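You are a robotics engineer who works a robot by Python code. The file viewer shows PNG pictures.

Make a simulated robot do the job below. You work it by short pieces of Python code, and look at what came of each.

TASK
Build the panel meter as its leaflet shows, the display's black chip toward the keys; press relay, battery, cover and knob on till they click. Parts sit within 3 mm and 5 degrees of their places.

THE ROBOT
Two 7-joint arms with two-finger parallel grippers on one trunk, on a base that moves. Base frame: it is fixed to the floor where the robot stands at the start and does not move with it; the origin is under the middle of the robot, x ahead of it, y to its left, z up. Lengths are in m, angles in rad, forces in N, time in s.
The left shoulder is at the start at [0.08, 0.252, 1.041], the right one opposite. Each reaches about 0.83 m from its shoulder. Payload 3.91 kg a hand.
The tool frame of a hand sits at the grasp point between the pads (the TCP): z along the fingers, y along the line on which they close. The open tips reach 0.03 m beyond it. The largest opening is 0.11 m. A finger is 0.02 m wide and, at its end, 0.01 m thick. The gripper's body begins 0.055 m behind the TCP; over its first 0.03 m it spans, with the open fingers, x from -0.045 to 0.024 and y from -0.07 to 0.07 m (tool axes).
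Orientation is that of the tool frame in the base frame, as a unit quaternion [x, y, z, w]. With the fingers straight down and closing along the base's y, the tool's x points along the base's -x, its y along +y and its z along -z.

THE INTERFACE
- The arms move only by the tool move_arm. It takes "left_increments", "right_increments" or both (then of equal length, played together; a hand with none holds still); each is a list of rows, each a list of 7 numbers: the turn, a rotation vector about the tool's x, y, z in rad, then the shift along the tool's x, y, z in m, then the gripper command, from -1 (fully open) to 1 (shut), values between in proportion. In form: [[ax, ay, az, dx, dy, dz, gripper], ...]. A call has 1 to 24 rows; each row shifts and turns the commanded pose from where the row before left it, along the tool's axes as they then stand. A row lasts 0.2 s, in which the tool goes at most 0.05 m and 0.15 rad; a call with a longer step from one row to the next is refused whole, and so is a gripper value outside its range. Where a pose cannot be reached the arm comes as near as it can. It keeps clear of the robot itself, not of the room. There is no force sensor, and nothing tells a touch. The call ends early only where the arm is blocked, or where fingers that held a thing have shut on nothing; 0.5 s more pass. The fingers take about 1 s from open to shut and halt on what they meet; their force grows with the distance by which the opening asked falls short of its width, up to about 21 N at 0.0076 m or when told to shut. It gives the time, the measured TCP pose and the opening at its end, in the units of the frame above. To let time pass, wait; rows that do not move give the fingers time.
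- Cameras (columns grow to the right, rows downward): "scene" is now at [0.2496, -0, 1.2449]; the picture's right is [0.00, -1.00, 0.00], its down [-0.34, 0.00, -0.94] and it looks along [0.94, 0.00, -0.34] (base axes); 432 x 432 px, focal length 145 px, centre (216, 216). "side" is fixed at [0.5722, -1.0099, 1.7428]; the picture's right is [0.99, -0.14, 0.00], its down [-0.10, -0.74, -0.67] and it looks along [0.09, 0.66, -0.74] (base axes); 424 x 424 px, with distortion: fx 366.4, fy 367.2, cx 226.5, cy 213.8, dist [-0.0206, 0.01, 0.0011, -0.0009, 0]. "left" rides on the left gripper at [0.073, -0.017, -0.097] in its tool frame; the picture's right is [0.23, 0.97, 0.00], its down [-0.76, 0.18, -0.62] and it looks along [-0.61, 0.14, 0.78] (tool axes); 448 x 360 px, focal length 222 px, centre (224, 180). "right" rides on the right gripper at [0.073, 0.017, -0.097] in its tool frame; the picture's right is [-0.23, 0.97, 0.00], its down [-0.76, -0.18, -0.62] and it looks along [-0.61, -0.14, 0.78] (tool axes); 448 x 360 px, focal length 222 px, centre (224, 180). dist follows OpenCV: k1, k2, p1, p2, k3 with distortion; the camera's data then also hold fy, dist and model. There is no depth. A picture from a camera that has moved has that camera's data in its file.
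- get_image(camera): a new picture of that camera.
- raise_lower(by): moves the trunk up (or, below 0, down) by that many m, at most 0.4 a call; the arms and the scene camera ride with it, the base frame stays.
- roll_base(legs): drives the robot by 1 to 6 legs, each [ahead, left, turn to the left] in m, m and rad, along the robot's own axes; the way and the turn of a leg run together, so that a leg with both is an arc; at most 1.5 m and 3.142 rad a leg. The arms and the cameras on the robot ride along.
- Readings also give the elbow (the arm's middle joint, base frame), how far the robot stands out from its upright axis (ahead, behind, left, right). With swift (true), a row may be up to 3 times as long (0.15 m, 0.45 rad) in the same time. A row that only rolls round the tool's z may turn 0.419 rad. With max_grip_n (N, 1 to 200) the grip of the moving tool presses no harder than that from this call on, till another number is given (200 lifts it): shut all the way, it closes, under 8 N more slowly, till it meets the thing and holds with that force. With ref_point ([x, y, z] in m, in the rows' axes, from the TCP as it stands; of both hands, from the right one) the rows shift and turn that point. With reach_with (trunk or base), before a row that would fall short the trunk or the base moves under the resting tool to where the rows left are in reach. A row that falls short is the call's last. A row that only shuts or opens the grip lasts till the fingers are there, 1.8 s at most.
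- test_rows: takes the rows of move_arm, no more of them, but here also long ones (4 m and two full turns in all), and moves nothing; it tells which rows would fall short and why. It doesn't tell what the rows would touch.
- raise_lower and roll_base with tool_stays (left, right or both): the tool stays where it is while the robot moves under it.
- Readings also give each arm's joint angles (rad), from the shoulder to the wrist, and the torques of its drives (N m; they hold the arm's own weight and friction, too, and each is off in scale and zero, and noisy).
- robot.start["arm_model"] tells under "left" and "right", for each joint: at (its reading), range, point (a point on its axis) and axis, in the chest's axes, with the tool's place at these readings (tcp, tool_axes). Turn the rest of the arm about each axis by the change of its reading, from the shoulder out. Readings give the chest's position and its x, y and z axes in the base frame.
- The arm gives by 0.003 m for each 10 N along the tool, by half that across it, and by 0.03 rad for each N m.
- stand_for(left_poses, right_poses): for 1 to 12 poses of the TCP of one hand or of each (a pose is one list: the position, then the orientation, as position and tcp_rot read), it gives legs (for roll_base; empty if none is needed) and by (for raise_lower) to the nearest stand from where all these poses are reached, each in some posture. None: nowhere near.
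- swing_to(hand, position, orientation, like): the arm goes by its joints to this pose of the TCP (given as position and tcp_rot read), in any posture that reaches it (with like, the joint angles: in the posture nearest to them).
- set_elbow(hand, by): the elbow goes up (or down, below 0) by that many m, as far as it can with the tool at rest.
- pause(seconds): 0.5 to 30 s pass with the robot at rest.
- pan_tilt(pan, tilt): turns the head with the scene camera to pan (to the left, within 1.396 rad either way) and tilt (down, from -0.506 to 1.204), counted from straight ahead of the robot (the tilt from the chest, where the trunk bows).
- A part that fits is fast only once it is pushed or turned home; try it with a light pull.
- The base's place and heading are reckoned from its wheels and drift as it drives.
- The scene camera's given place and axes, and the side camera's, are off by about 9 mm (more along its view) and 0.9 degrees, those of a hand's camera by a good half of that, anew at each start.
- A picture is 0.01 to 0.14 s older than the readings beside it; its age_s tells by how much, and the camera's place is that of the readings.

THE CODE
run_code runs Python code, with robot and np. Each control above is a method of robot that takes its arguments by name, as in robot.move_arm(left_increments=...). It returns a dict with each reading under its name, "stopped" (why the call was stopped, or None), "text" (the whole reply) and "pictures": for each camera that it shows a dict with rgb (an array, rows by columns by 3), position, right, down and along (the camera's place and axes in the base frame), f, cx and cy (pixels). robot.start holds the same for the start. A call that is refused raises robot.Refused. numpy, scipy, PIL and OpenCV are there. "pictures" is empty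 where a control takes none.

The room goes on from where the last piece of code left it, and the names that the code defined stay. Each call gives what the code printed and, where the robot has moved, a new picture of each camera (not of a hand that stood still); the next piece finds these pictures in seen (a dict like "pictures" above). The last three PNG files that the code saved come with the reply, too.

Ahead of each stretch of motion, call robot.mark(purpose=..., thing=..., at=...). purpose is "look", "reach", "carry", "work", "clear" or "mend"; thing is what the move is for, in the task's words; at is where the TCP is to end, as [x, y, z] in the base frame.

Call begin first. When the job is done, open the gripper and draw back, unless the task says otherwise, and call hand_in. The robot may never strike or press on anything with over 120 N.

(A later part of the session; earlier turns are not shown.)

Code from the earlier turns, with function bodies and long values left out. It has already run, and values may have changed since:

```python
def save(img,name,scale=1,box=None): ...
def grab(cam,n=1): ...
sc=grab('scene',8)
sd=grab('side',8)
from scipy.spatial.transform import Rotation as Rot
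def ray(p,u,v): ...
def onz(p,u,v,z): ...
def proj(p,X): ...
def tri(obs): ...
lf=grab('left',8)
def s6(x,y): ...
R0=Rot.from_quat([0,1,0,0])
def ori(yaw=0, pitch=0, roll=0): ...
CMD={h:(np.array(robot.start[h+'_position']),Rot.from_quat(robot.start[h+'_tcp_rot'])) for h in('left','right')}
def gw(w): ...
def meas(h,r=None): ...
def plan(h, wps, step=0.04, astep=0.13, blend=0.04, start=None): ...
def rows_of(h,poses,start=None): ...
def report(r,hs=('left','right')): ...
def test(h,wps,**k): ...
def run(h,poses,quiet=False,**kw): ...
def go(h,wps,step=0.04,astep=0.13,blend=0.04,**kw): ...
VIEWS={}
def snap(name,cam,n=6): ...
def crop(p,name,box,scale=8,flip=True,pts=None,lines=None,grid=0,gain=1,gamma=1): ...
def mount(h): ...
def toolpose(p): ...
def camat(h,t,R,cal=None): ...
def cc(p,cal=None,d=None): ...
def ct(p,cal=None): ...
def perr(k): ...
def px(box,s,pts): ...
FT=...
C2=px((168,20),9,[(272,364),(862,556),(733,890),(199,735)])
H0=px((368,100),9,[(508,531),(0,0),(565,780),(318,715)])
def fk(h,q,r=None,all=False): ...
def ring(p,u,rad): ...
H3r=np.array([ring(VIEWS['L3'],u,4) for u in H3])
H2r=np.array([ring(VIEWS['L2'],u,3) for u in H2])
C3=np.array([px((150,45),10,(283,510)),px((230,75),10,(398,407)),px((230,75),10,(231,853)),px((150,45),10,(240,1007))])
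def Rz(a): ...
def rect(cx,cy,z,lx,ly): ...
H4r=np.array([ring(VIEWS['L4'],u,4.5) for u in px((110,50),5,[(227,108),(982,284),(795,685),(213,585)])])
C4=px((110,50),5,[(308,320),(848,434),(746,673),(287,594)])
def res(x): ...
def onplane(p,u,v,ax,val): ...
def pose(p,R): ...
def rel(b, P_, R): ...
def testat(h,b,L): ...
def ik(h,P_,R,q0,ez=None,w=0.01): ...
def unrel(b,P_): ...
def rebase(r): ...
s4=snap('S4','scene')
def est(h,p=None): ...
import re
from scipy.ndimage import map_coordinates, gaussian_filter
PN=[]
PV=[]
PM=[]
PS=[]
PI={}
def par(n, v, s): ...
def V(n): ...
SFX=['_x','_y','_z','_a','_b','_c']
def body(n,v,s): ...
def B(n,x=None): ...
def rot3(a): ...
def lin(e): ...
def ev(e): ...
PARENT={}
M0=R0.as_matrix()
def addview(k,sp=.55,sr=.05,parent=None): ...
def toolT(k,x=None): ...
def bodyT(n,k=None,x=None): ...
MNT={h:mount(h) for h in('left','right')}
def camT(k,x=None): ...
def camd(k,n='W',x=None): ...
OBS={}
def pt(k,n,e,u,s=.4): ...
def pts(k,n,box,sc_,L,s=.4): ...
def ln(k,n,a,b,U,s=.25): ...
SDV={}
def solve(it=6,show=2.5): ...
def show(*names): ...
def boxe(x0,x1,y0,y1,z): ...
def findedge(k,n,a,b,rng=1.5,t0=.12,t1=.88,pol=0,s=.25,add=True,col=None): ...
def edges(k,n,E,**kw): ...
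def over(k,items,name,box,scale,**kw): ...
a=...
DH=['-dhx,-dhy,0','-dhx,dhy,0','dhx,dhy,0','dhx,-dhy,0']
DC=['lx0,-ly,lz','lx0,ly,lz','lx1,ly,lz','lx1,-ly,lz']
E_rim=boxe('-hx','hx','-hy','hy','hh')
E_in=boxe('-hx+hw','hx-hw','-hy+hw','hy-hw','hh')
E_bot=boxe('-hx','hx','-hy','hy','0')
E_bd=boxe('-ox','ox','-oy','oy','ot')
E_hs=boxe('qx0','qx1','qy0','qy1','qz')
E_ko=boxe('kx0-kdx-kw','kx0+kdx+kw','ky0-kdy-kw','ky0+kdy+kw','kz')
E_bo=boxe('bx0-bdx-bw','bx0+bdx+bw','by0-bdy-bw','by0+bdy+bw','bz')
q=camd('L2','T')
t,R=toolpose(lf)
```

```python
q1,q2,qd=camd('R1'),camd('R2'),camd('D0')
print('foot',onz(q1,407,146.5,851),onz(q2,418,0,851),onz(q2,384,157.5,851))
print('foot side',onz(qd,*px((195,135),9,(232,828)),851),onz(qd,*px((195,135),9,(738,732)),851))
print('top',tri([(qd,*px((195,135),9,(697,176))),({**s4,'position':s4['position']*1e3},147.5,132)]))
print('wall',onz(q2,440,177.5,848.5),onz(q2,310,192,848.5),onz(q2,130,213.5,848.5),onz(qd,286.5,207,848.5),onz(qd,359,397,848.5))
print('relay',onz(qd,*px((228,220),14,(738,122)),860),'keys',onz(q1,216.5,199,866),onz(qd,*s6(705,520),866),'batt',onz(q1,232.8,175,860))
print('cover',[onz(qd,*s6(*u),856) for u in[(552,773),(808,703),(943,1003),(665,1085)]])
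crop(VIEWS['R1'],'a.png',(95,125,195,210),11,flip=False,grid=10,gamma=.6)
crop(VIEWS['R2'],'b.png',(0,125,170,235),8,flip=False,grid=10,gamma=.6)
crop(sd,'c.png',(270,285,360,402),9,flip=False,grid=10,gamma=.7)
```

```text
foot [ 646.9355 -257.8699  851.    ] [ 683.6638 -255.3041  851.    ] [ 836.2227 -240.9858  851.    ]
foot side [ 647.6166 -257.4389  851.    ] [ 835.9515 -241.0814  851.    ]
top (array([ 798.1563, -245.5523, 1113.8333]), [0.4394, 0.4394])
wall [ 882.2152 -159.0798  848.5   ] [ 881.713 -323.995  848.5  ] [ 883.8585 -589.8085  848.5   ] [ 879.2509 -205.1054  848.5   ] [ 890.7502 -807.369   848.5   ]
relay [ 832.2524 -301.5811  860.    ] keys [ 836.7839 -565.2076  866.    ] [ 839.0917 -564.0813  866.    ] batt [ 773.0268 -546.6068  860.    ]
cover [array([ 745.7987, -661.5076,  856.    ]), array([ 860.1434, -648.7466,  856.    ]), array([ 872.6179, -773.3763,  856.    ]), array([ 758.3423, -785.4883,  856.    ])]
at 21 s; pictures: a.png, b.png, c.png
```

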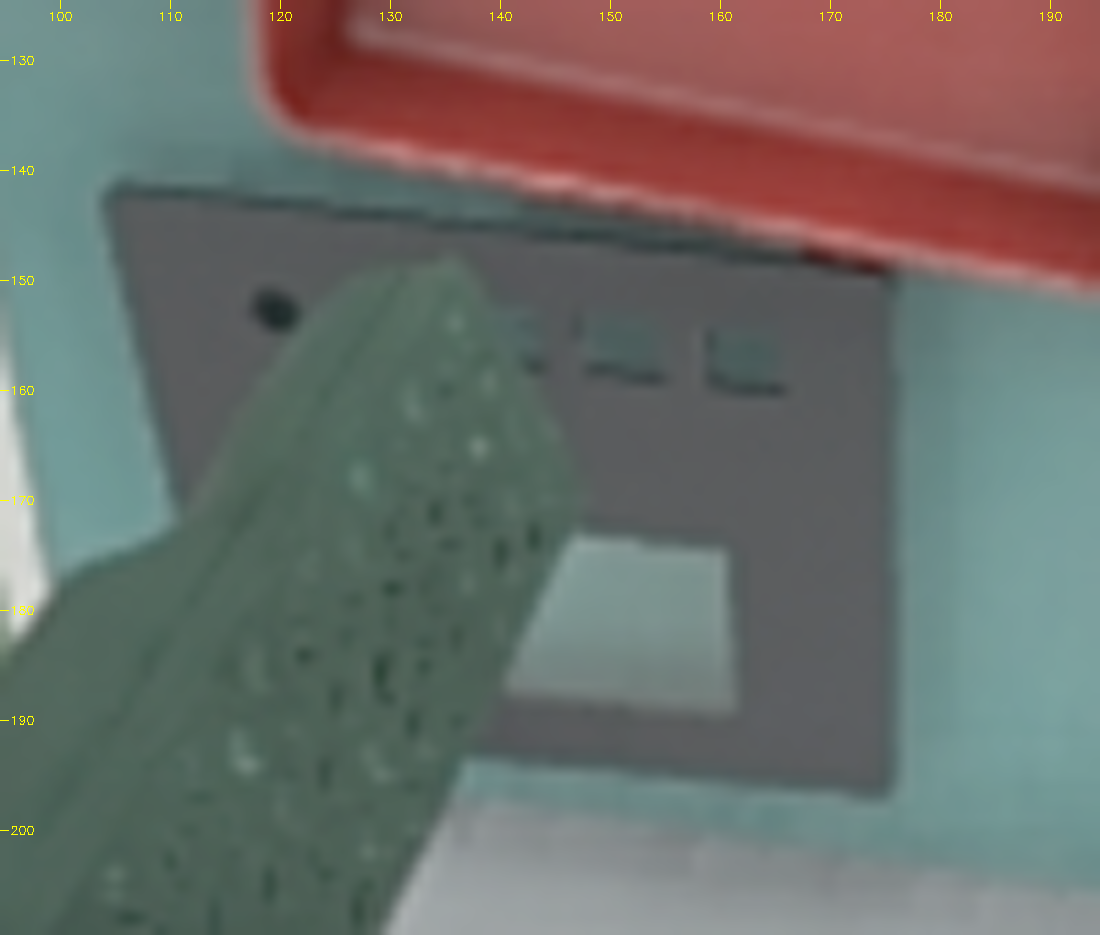

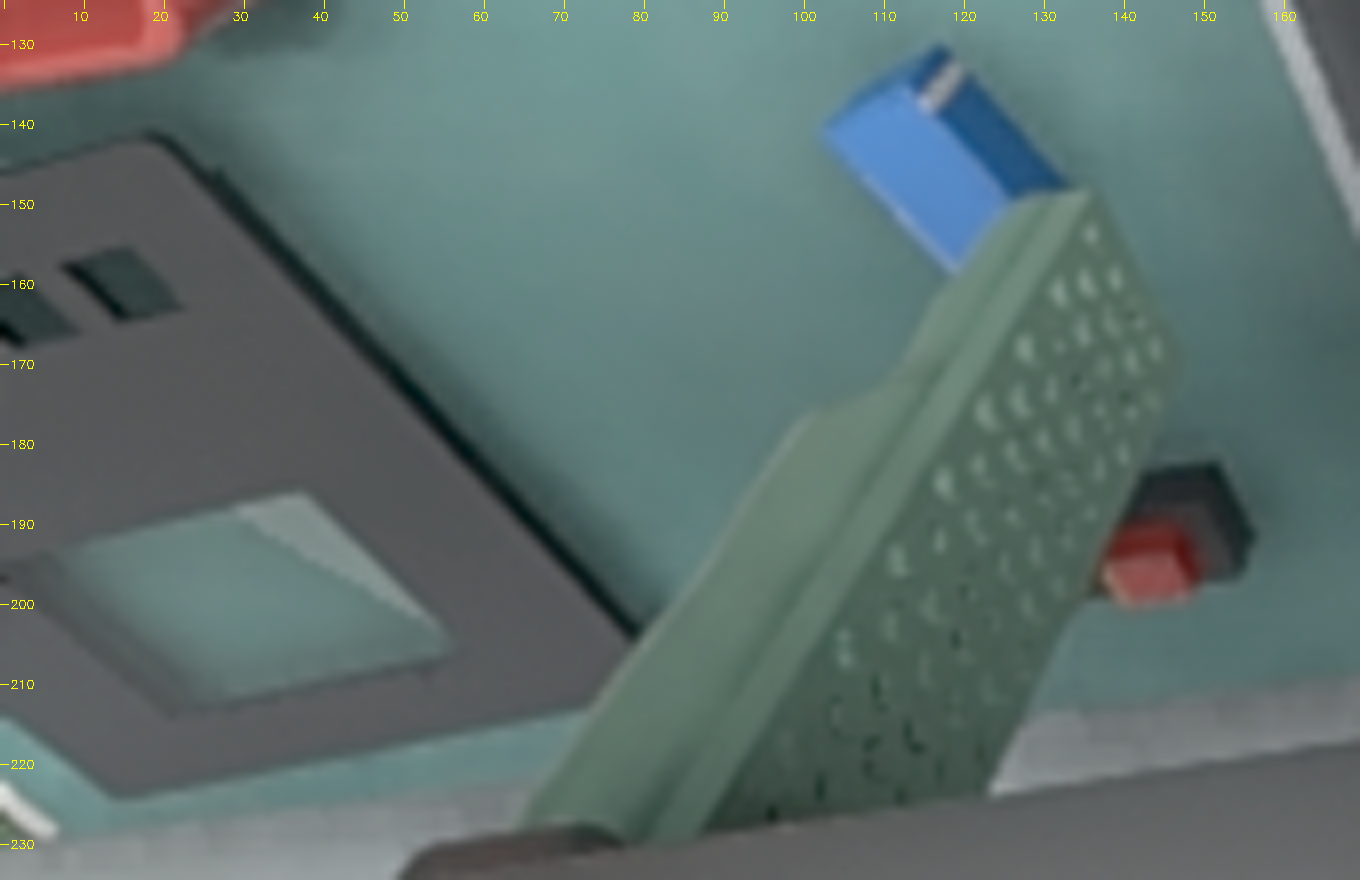

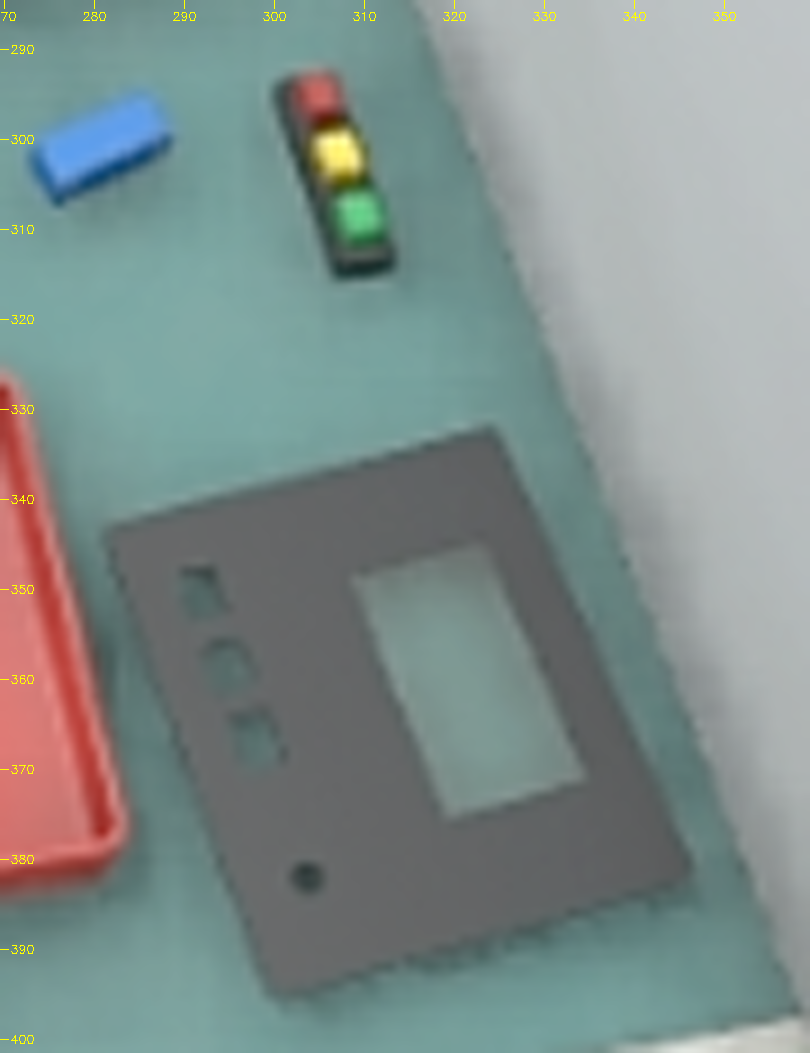

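```python
body('Bt',[773,-546.6,848.5,0,0,16],[8,8,1,.05,.05,5])
for n,v_,s_ in[('tx',19.5,2),('ty',7.4,1.5),('tz',12,3)]:par(n,v_,s_)
pts('R1','Bt',(195,145),10,[('-tx,-ty,0',(332,188)),('-tx,ty,0',(417,180)),('-tx,-ty,tz',(331,227)),('-tx,ty,tz',(417,218)),('tx,ty,tz',(436,386)),('tx,-ty,tz',(352,394))])
pts('R2','Bt',(0,125),8,[('-tx,-ty,tz',(820,133)),('-tx,ty,0',(946,42)),('-tx,ty,tz',(908,86))])
pts('D0','Bt',(270,285),9,[('-tx,ty,tz',(32,147)),('tx,ty,tz',(150,88)),('-tx,-ty,0',(57,208))],.5)
solve();show('Bt tx ty tz')
b=B('Bt')
robot.mark(purpose='reach',thing='battery',at=[b[0]/1e3,b[1]/1e3,0.885])
r=go('right',[((b[0]/1e3-.004,b[1]/1e3+.01,0.945),ori(b[5]-2,0),gw(.05)),((b[0]/1e3,b[1]/1e3,0.915),ori(b[5],0),gw(.034))],step=0.03)
def look(k,h='right',n=8):
    p=snap(k,h,n);perr(k);addview(k);return p
p=look('R3')
E_bt=boxe('-tx','tx','-ty','ty','tz');E_btb=boxe('-tx','tx','-ty','ty','0')
over('R3',[('Bt',E_bt+E_btb[:1])],'a.png',(150,50,290,200),7,gamma=.7)
over('R3',[('H',E_rim+E_bot[3:]+['sx,sy,sz'])],'b.png',(280,0,448,200),5,gamma=.7)
```

```text
rms 0.44 270
Bt [ 773.15 -546.36  848.55    0.     -0.     18.98] +- [0.85 0.79 0.8  0.05 0.05 0.75]
tx=20.34(0.39) ty=8.13(0.22) tz=13.00(0.70)
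t 22.2 stopped None base [0.1641, -0.4262, 0.447] chest [0.2219, -0.3962, 1.0535]
right [ 0.7729 -0.5452  0.9149] err mm [-0.2542  1.1605 -0.1   ] rot err deg [-0.17  0.32  0.03] w 0.0336 
  elbow [0.6196, -0.807, 1.0613] q [2.285, 1.145, -1.545, 1.826, 1.663, -1.703, 0.801] 
  tau [15.17, -0.93, 8.11, -0.28, 0.01, 0.11, 0.25]
R3 [ 0.7716 -0.545   0.9152] cam-cmd [-1.5608  1.339   0.2297] [-0.3195  0.3309  0.0467] read-cam [ 1.3067 -0.1784 -0.3297] [ 0.1497 -0.0106 -0.0221]
at 22 s; pictures: scene, right, side, a.png, b.png
```

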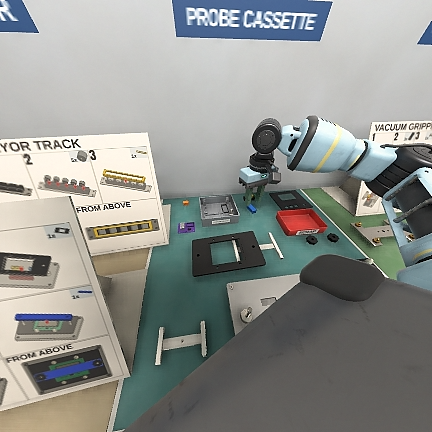

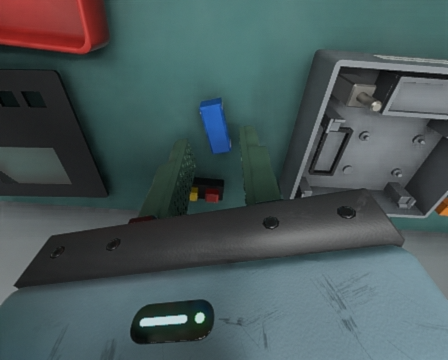

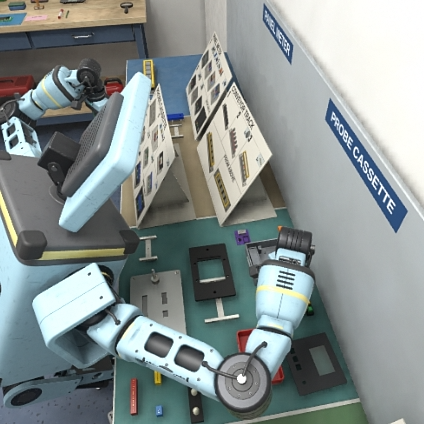

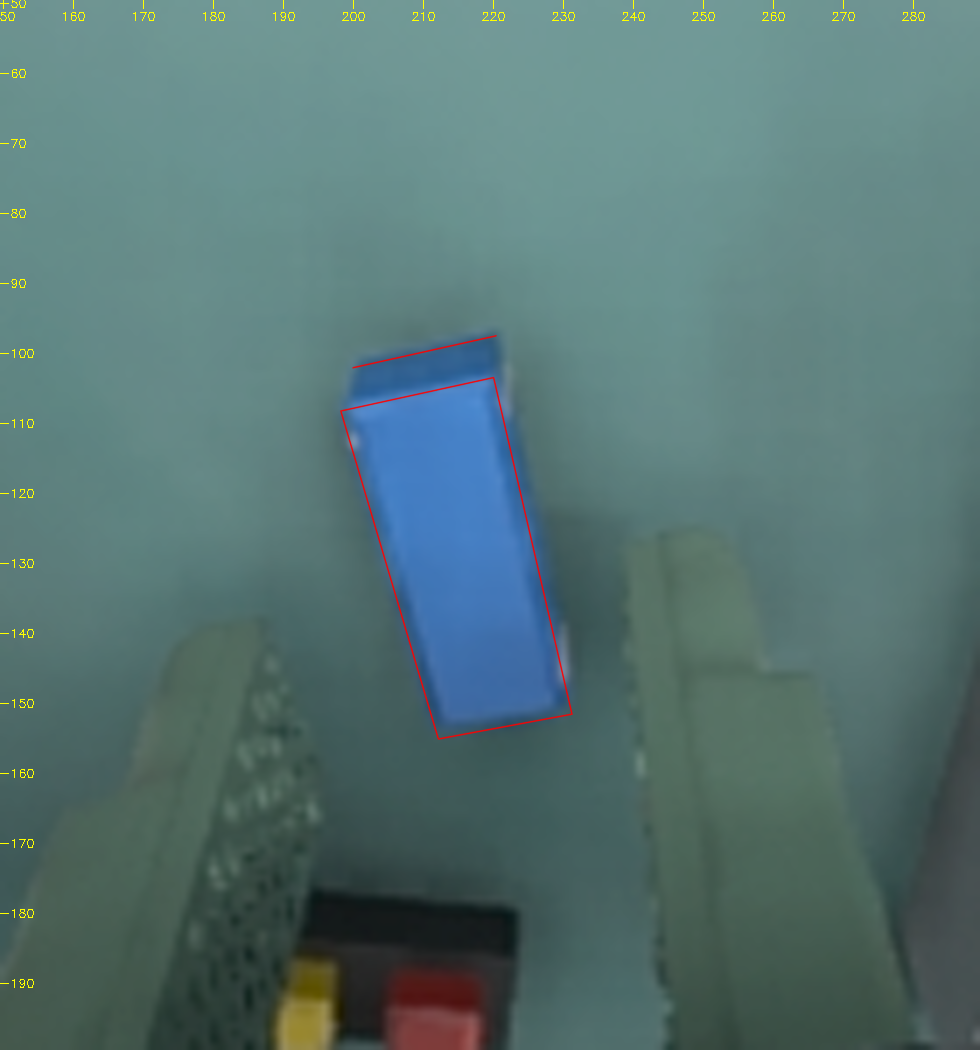

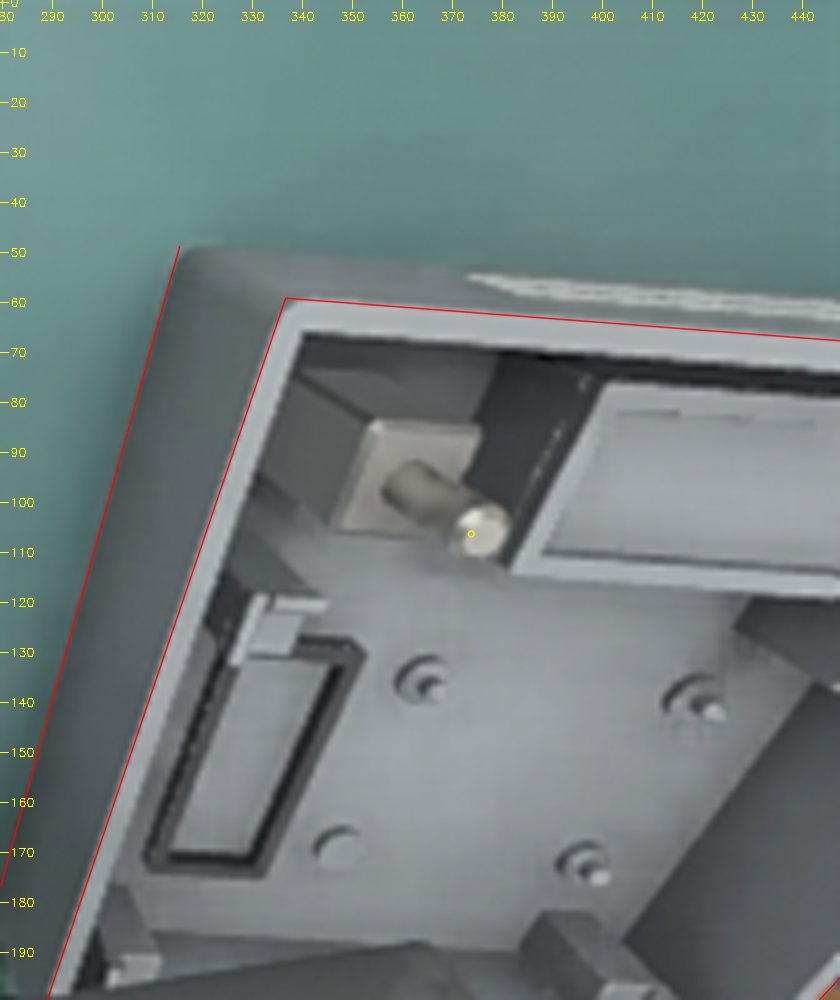

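```python
crop(p,'a.png',(295,110,448,220),9,flip=False,grid=10,gamma=.8)
crop(p,'b.png',(310,45,448,135),10,flip=False,grid=10,gamma=.8)
crop(p,'c.png',(0,55,125,210),7,flip=False,grid=10,gamma=.6)
```

```text
at 22 s; pictures: a.png, b.png, c.png
```

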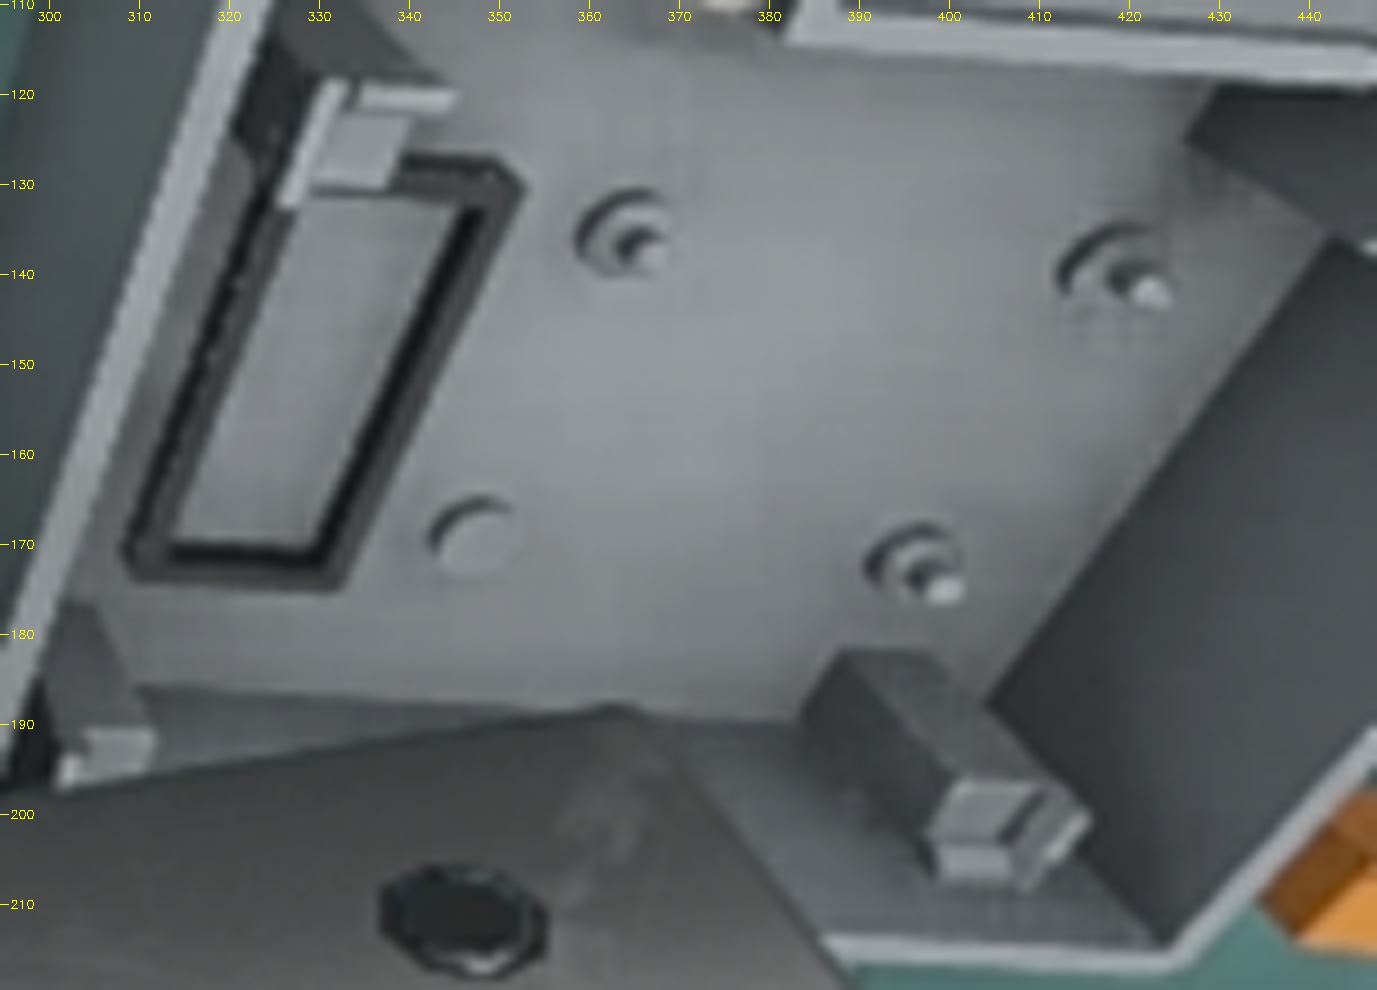

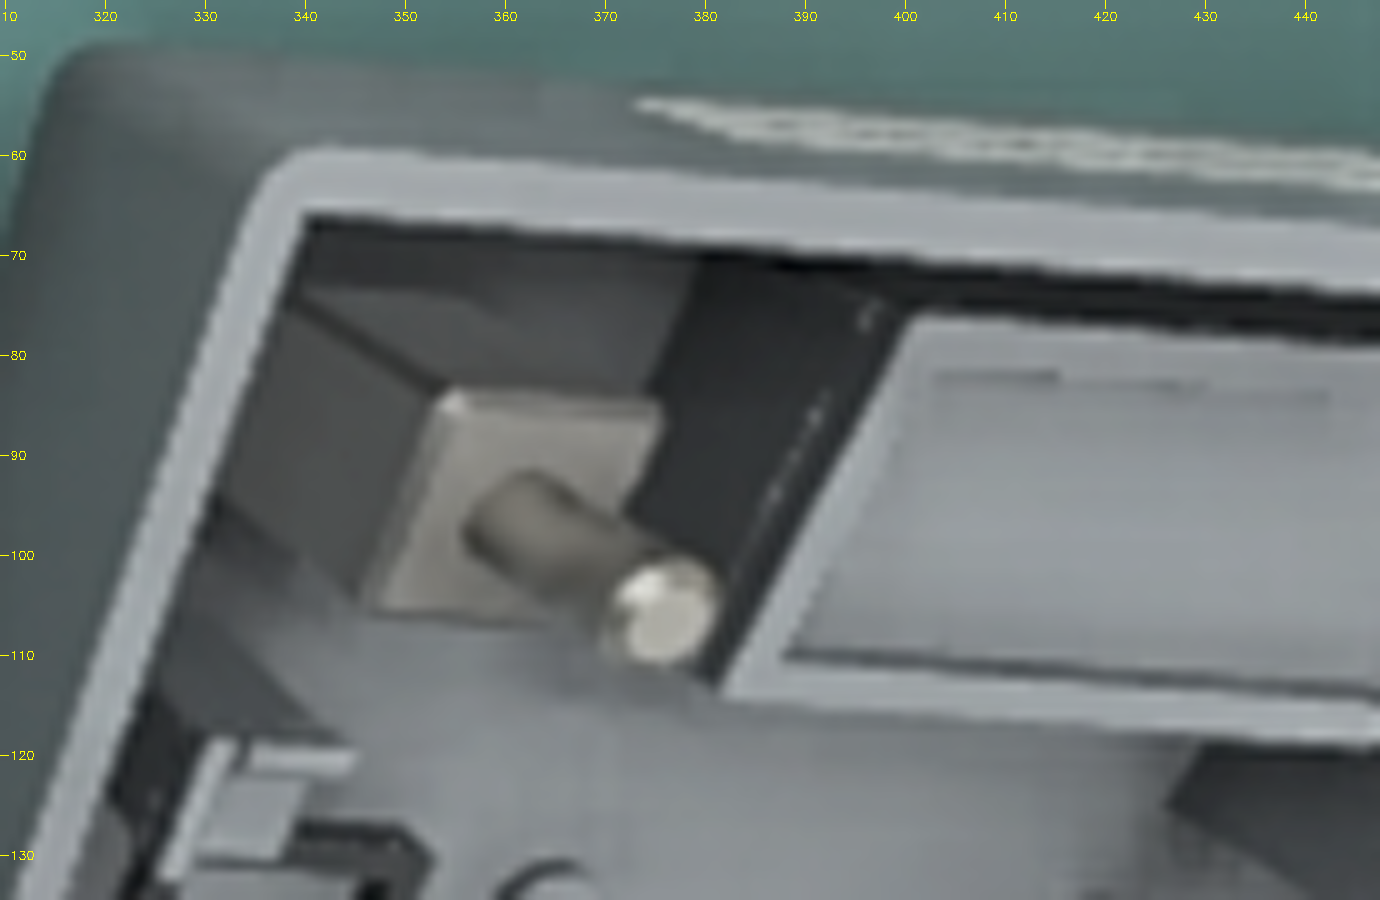

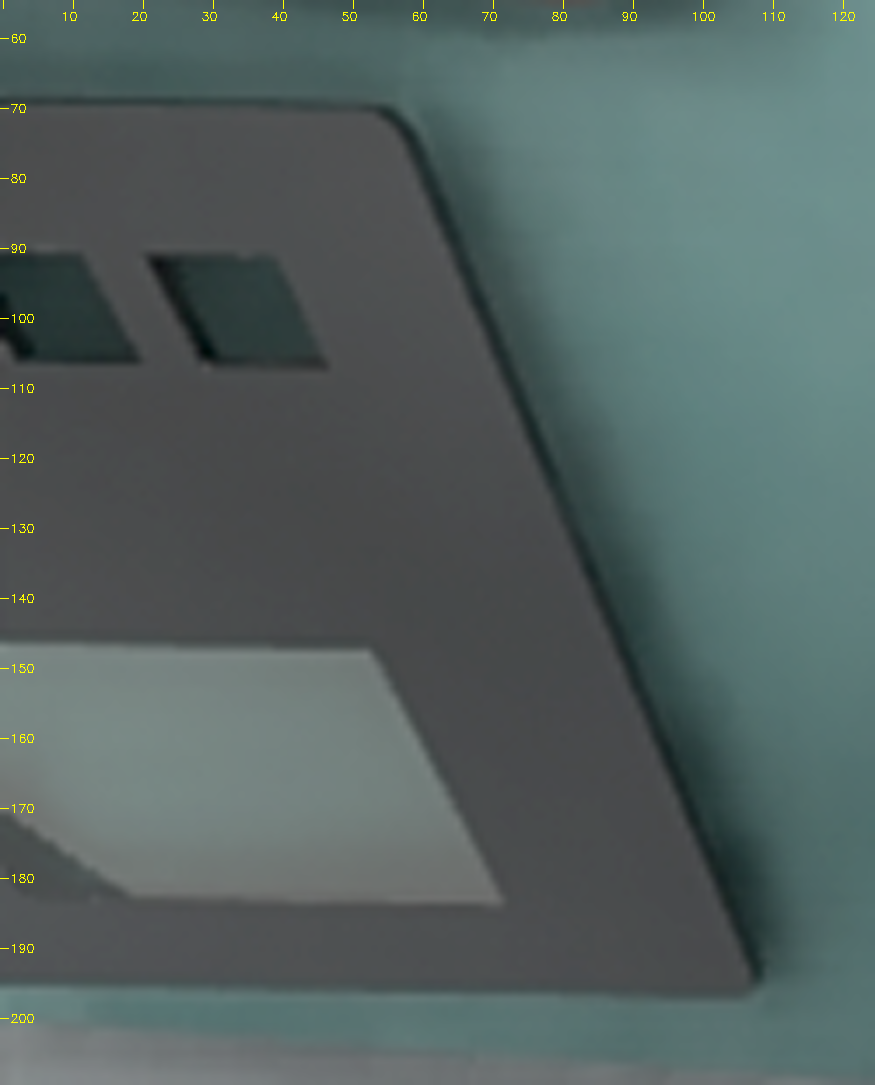

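```python
pts('R3','H',(295,110),9,[('px0-pdx,py0-pdy,pz',(633,238)),('px0-pdx,py0+pdy,pz',(1122,274)),('px0+pdx,py0+pdy,pz',(921,569)),('px0+pdx,py0-pdy,pz',(479,542)),('px0-pdx,py0-pdy,pzt',(650,257)),('px0-pdx,py0+pdy,pzt',(1150,292)),('px0+pdx,py0+pdy,pzt',(944,589)),
 ('bx0-bdx-bw,by0+bdy+bw,bz',(529,178)),('bx0+bdx+bw,by0+bdy+bw,bz',(342,594)),('bx0+bdx+bw,by0-bdy-bw,bz',(128,585)),('bx0-bdx,by0+bdy,bz',(487,207)),('bx0+bdx,by0+bdy,bz',(323,570)),('bx0+bdx,by0-bdy,bz',(164,562)),('bx0+bdx,by0+bdy,hf',(307,546)),('bx0-bdx-bw,by0+bdy+bw,hf',(503,155)),('hx-hw,hy-hw,hh',(1163,948))],.4)
pts('R3','H',(310,45),10,[('-hx+hw,-hy+hw,hh',(303,212)),('sx,sy,sz',(667,617)),('sx,sy,szb',(517,520)),('kx0-kdx-kw,ky0-kdy-kw,kz',(913,311)),('kx0+kdx+kw,ky0-kdy-kw,kz',(717,699)),('kx0+kdx,ky0-kdy,kz',(780,662)),('kx0-kdx,ky0-kdy,kz',(932,368)),('dx0-ddx-dw,dy0-ddy-dw,dzt',(209,738))],.4)
pts('R3','T',(150,50),7,[('-fw,-16.8-fo,-fz',(264,616)),('-fw,16.8+fo,-fz',(624,542))],.6)
solve()
edges('R3','H',[E_rim[0],E_in[0]],t1=.5);edges('R3','H',[E_rim[3],E_in[3]],t1=.75);edges('R3','H',[E_bo[1],E_bo[2]],pol=0,rng=1)
edges('R2','H',E_bo[1:]+E_ko[2:],rng=1)
edges('R3','Bt',[E_btb[0],E_btb[1],E_bt[2],E_bt[3]],rng=2.5)
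solve();show('calleft calright H Bt vR2 vR3 tx ty tz');show('hx hy hh hw hf px0 py0 pdx pdy pz pzt bx0 by0 bdx bdy bw bz kx0 ky0 kdx kdy kw kz dx0 dy0 ddx ddy dzt sx sy sz szb')
over('R3',[('Bt',E_bt+E_btb[:2])],'a.png',(180,85,260,165),10,gamma=.7)
```

```text
rms 0.5 322
R3 H [(70.0, -0.2, 0.0), (136.0, -0.3, 0.0)]
R3 H [(91.0, 0.1, 0.0), (85.0, 0.1, 0.0)]
R3 H [(81.0, -0.2, 0.0), (63.0, -0.2, 0.1)]
R2 H [(46.0, -0.4, 0.1), None, (24.0, -0.5, 0.1), (66.0, -0.1, 0.1), (54.0, -0.5, 0.0)]
R3 Bt [(26.0, -0.6, 0.1), (25.0, 1.5, 0.1), (34.0, 1.5, 0.4), (31.0, 1.3, 0.2)]
rms 0.59 350
  big ('R2', 'Bt') -tx,-ty,tz [ 2.6 -1.1]
calleft [-1.64  2.72  1.6  -0.37 -0.28  0.53] +- [0.38 0.29 0.63 0.07 0.1  0.09]
calright [ 0.89  5.38 -7.86  0.3   0.11 -0.55] +- [0.4  0.37 0.66 0.09 0.1  0.11]
H [ 767.45 -419.95  849.38   -0.     -0.      2.7 ] +- [0.62 0.49 1.   0.02 0.02 0.12]
Bt [ 772.36 -546.25  848.39   -0.      0.     18.46] +- [0.6  0.47 0.76 0.05 0.05 0.33]
vR2 [-0.17 -0.15 -0.26 -0.01 -0.    0.  ] +- [0.4  0.45 0.44 0.05 0.05 0.04]
vR3 [0.17 0.1  0.03 0.   0.01 0.  ] +- [0.39 0.43 0.41 0.05 0.05 0.04]
tx=19.89(0.19) ty=7.16(0.11) tz=13.54(0.63)
hx=58.80(0.24) hy=62.85(0.23) hh=35.86(0.73) hw=3.24(0.07) hf=2.56(0.72) px0=15.69(0.23) py0=17.98(0.23) pdx=16.85(0.12) pdy=22.95(0.13) pz=5.64(0.77) pzt=9.29(0.78) bx0=16.02(0.22) by0=-28.64(0.17) bdx=20.16(0.16) bdy=8.24(0.15) bw=2.83(0.14) bz=7.32(0.72) kx0=-38.89(0.21) ky0=17.98(0.20) kdx=9.19(0.13) kdy=31.15(0.22) kw=2.89(0.14) kz=25.88(0.76) dx0=15.89(0.50) dy0=0.12(0.27) ddx=36.26(0.70) ddy=47.86(0.67) dzt=28.84(0.95) sx=-39.06(0.25) sy=-37.68(0.28) sz=48.22(0.84) szb=30.92(0.88)
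at 22 s; pictures: a.png
```

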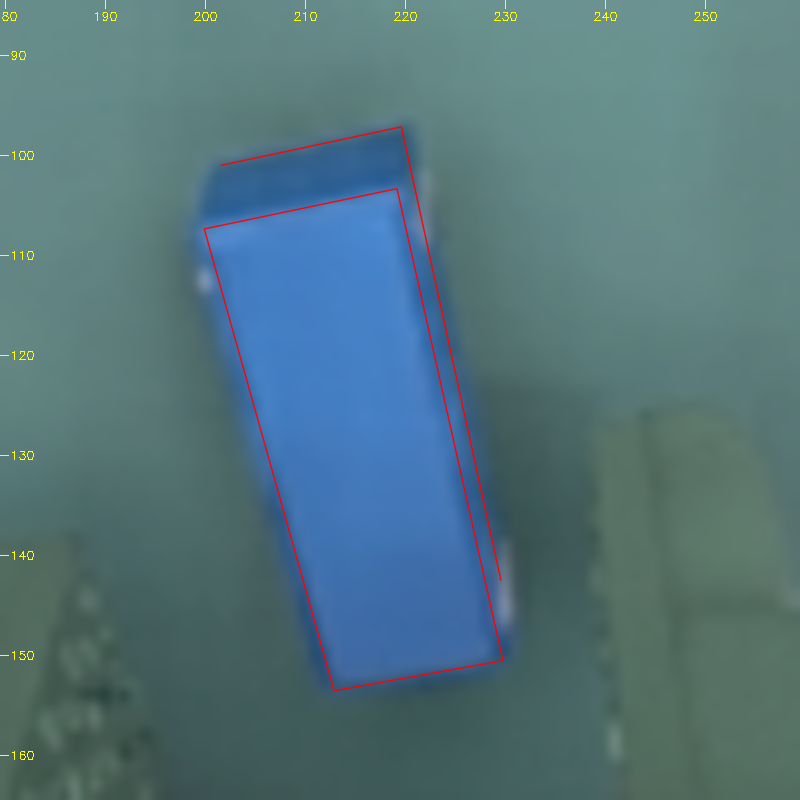

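```python
def aim(k,t_des,R_des,rgain=1.):
    h=VIEWS[k]['cam'];R,t=toolT(k);c=VIEWS[k]['cmd']
    dR=Rot.from_matrix(R_des@R.T);print('shift',(np.array(t_des)-t).round(2),'turn',np.degrees(dR.as_rotvec()).round(2))
    return c[0]+(np.array(t_des)-t)/1e3,dR*c[1]
for e in list(OBS[('R3','Bt')]):
    o=OBS[('R3','Bt')][e];OBS[('R3','Bt')][e]=o[:3]+(.8,)
solve();show('Bt tx ty tz');b=B('Bt')
pg,Rg=aim('R3',[b[0],b[1],886],rot3([0,0,b[5]]))
r=go('right',[((pg),Rg,gw(.026))],step=0.012)
p=look('R4')
over('R4',[('Bt',E_bt+E_btb[:2])],'a.png',(170,100,270,190),9,gamma=.7)
```

```text
rms 0.55 350
Bt [ 772.47 -546.17  848.7    -0.     -0.     18.74] +- [0.64 0.49 0.76 0.05 0.05 0.62]
tx=20.00(0.27) ty=7.75(0.19) tz=13.32(0.67)
shift [  0.2   -1.12 -29.07] turn [ 0.28 -0.34 -0.27]
t 23.2 stopped None base [0.1641, -0.4262, 0.447] chest [0.2219, -0.3963, 1.0535]
right [ 0.7727 -0.5478  0.886 ] err mm [-0.6551 -0.3147  0.067 ] rot err deg [-0.01  0.16  0.18] w 0.0256 
  elbow [0.6164, -0.8112, 1.0525] q [2.227, 1.164, -1.557, 1.847, 1.618, -1.635, 0.798] 
  tau [14.15, -0.14, 8.2, 0.0, -0.03, 0.16, 0.2]
R4 [ 0.7719 -0.5473  0.8856] cam-cmd [-1.498   0.2114 -0.2832] [-0.1077  0.1708  0.2546] read-cam [ 0.8429 -0.5261  0.3502] [ 0.0938 -0.0144 -0.0711]
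at 23 s; pictures: scene, right, side, a.png
```

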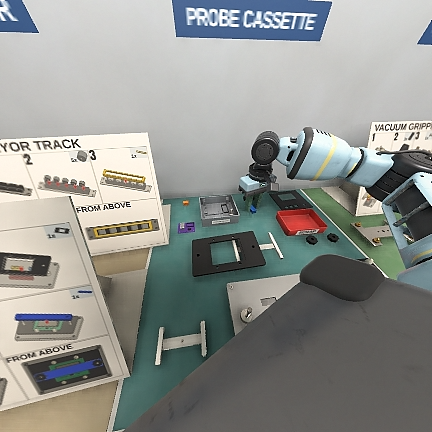

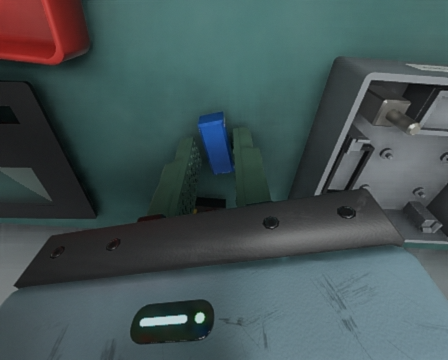

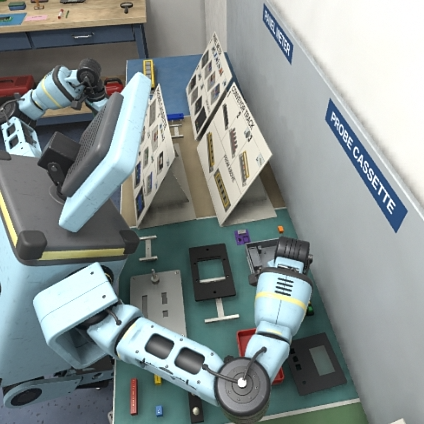

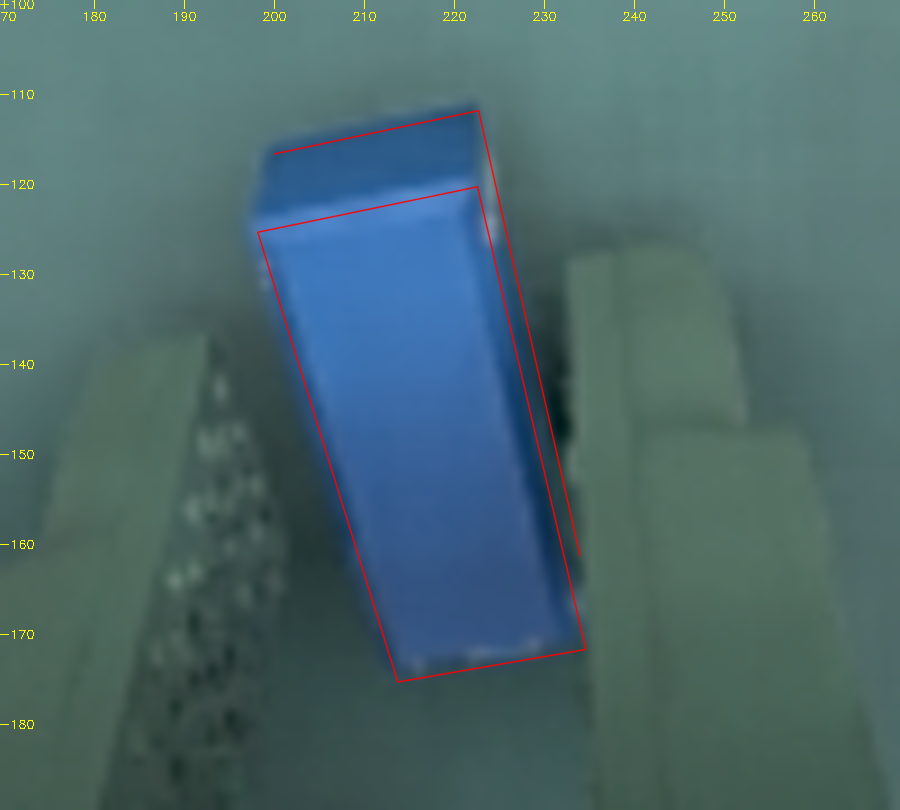

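```python
def grip(h,g,**kw): return run(h,[(CMD[h][0],CMD[h][1],g)],**kw)
r=grip('right',1.0)
p=look('R5')
def Hw(e,n='H'):
    R,t=bodyT(n);return R@(ev(e) if isinstance(e,str) else np.array(e))+t
assert 0.012<r['right_gripper_width']<0.019
tg=Hw('bx0,by0,bz+8+37');print(tg)
robot.mark(purpose='carry',thing='battery',at=[float(tg[0]/1e3),float(tg[1]/1e3),0.889])
pg,Rg=aim('R5',tg,bodyT('H')[0]);c=CMD['right'][0]
r=go('right',[((c[0],c[1],0.942),None),((pg[0],pg[1],0.942),Rg),(pg,Rg)],step=0.025,blend=0.025)
p=look('R6')
PINS=['px0-pdx,py0-pdy,pzt','px0-pdx,py0+pdy,pzt','px0+pdx,py0+pdy,pzt','sx,sy,sz']
over('R6',[('H',E_in+PINS)],'a.png',(110,30,400,230),4,gamma=.7)
crop(p,'b.png',(170,95,280,190),9,flip=False,grid=10,gamma=.7)
crop(VIEWS['R5'],'c.png',(170,95,280,190),9,flip=False,grid=10,gamma=.7)
```

```text
t 23.7 stopped None base [0.1641, -0.4262, 0.447] chest [0.2218, -0.3962, 1.0535]
right [ 0.7726 -0.5477  0.886 ] err mm [-0.7551 -0.2147  0.067 ] rot err deg [-0.13  0.14 -0.29] w 0.015 
  elbow [0.6128, -0.8131, 1.0555] q [2.225, 1.164, -1.557, 1.847, 1.618, -1.635, 0.806] 
  tau [14.35, -0.01, 8.09, -0.16, 0.03, 0.07, 0.18]
R5 [ 0.773  -0.5485  0.8856] cam-cmd [-0.3081 -1.0254 -0.3711] [-0.163   0.1565 -0.2367] read-cam [-0.447   0.8106  0.4381] [ 0.0373 -0.0178 -0.051 ]
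[ 784.9202 -447.771   901.3975]
shift [ 12.05 100.42  15.66] turn [ -0.09   0.21 -15.76]
t 25.8 stopped None base [0.1641, -0.4262, 0.447] chest [0.2218, -0.3961, 1.0534]
right [ 0.7862 -0.4479  0.9005] err mm [ 0.7929 -0.8301 -1.0933] rot err deg [0.35 0.09 0.15] w 0.015 
  elbow [0.6566, -0.7302, 1.0671] q [2.257, 0.878, -1.569, 1.669, 1.646, -1.637, 1.185] 
  tau [18.52, -0.22, 8.39, -0.3, 0.13, 0.13, 0.11]
R6 [ 0.7862 -0.4472  0.9006] cam-cmd [ 0.8238 -0.1195 -1.0389] [0.2862 0.2336 0.1342] read-cam [-0.0309 -0.7106 -0.0545] [ 0.0673 -0.1474  0.0154]
at 26 s; pictures: scene, right, side, a.png, b.png, c.png
```

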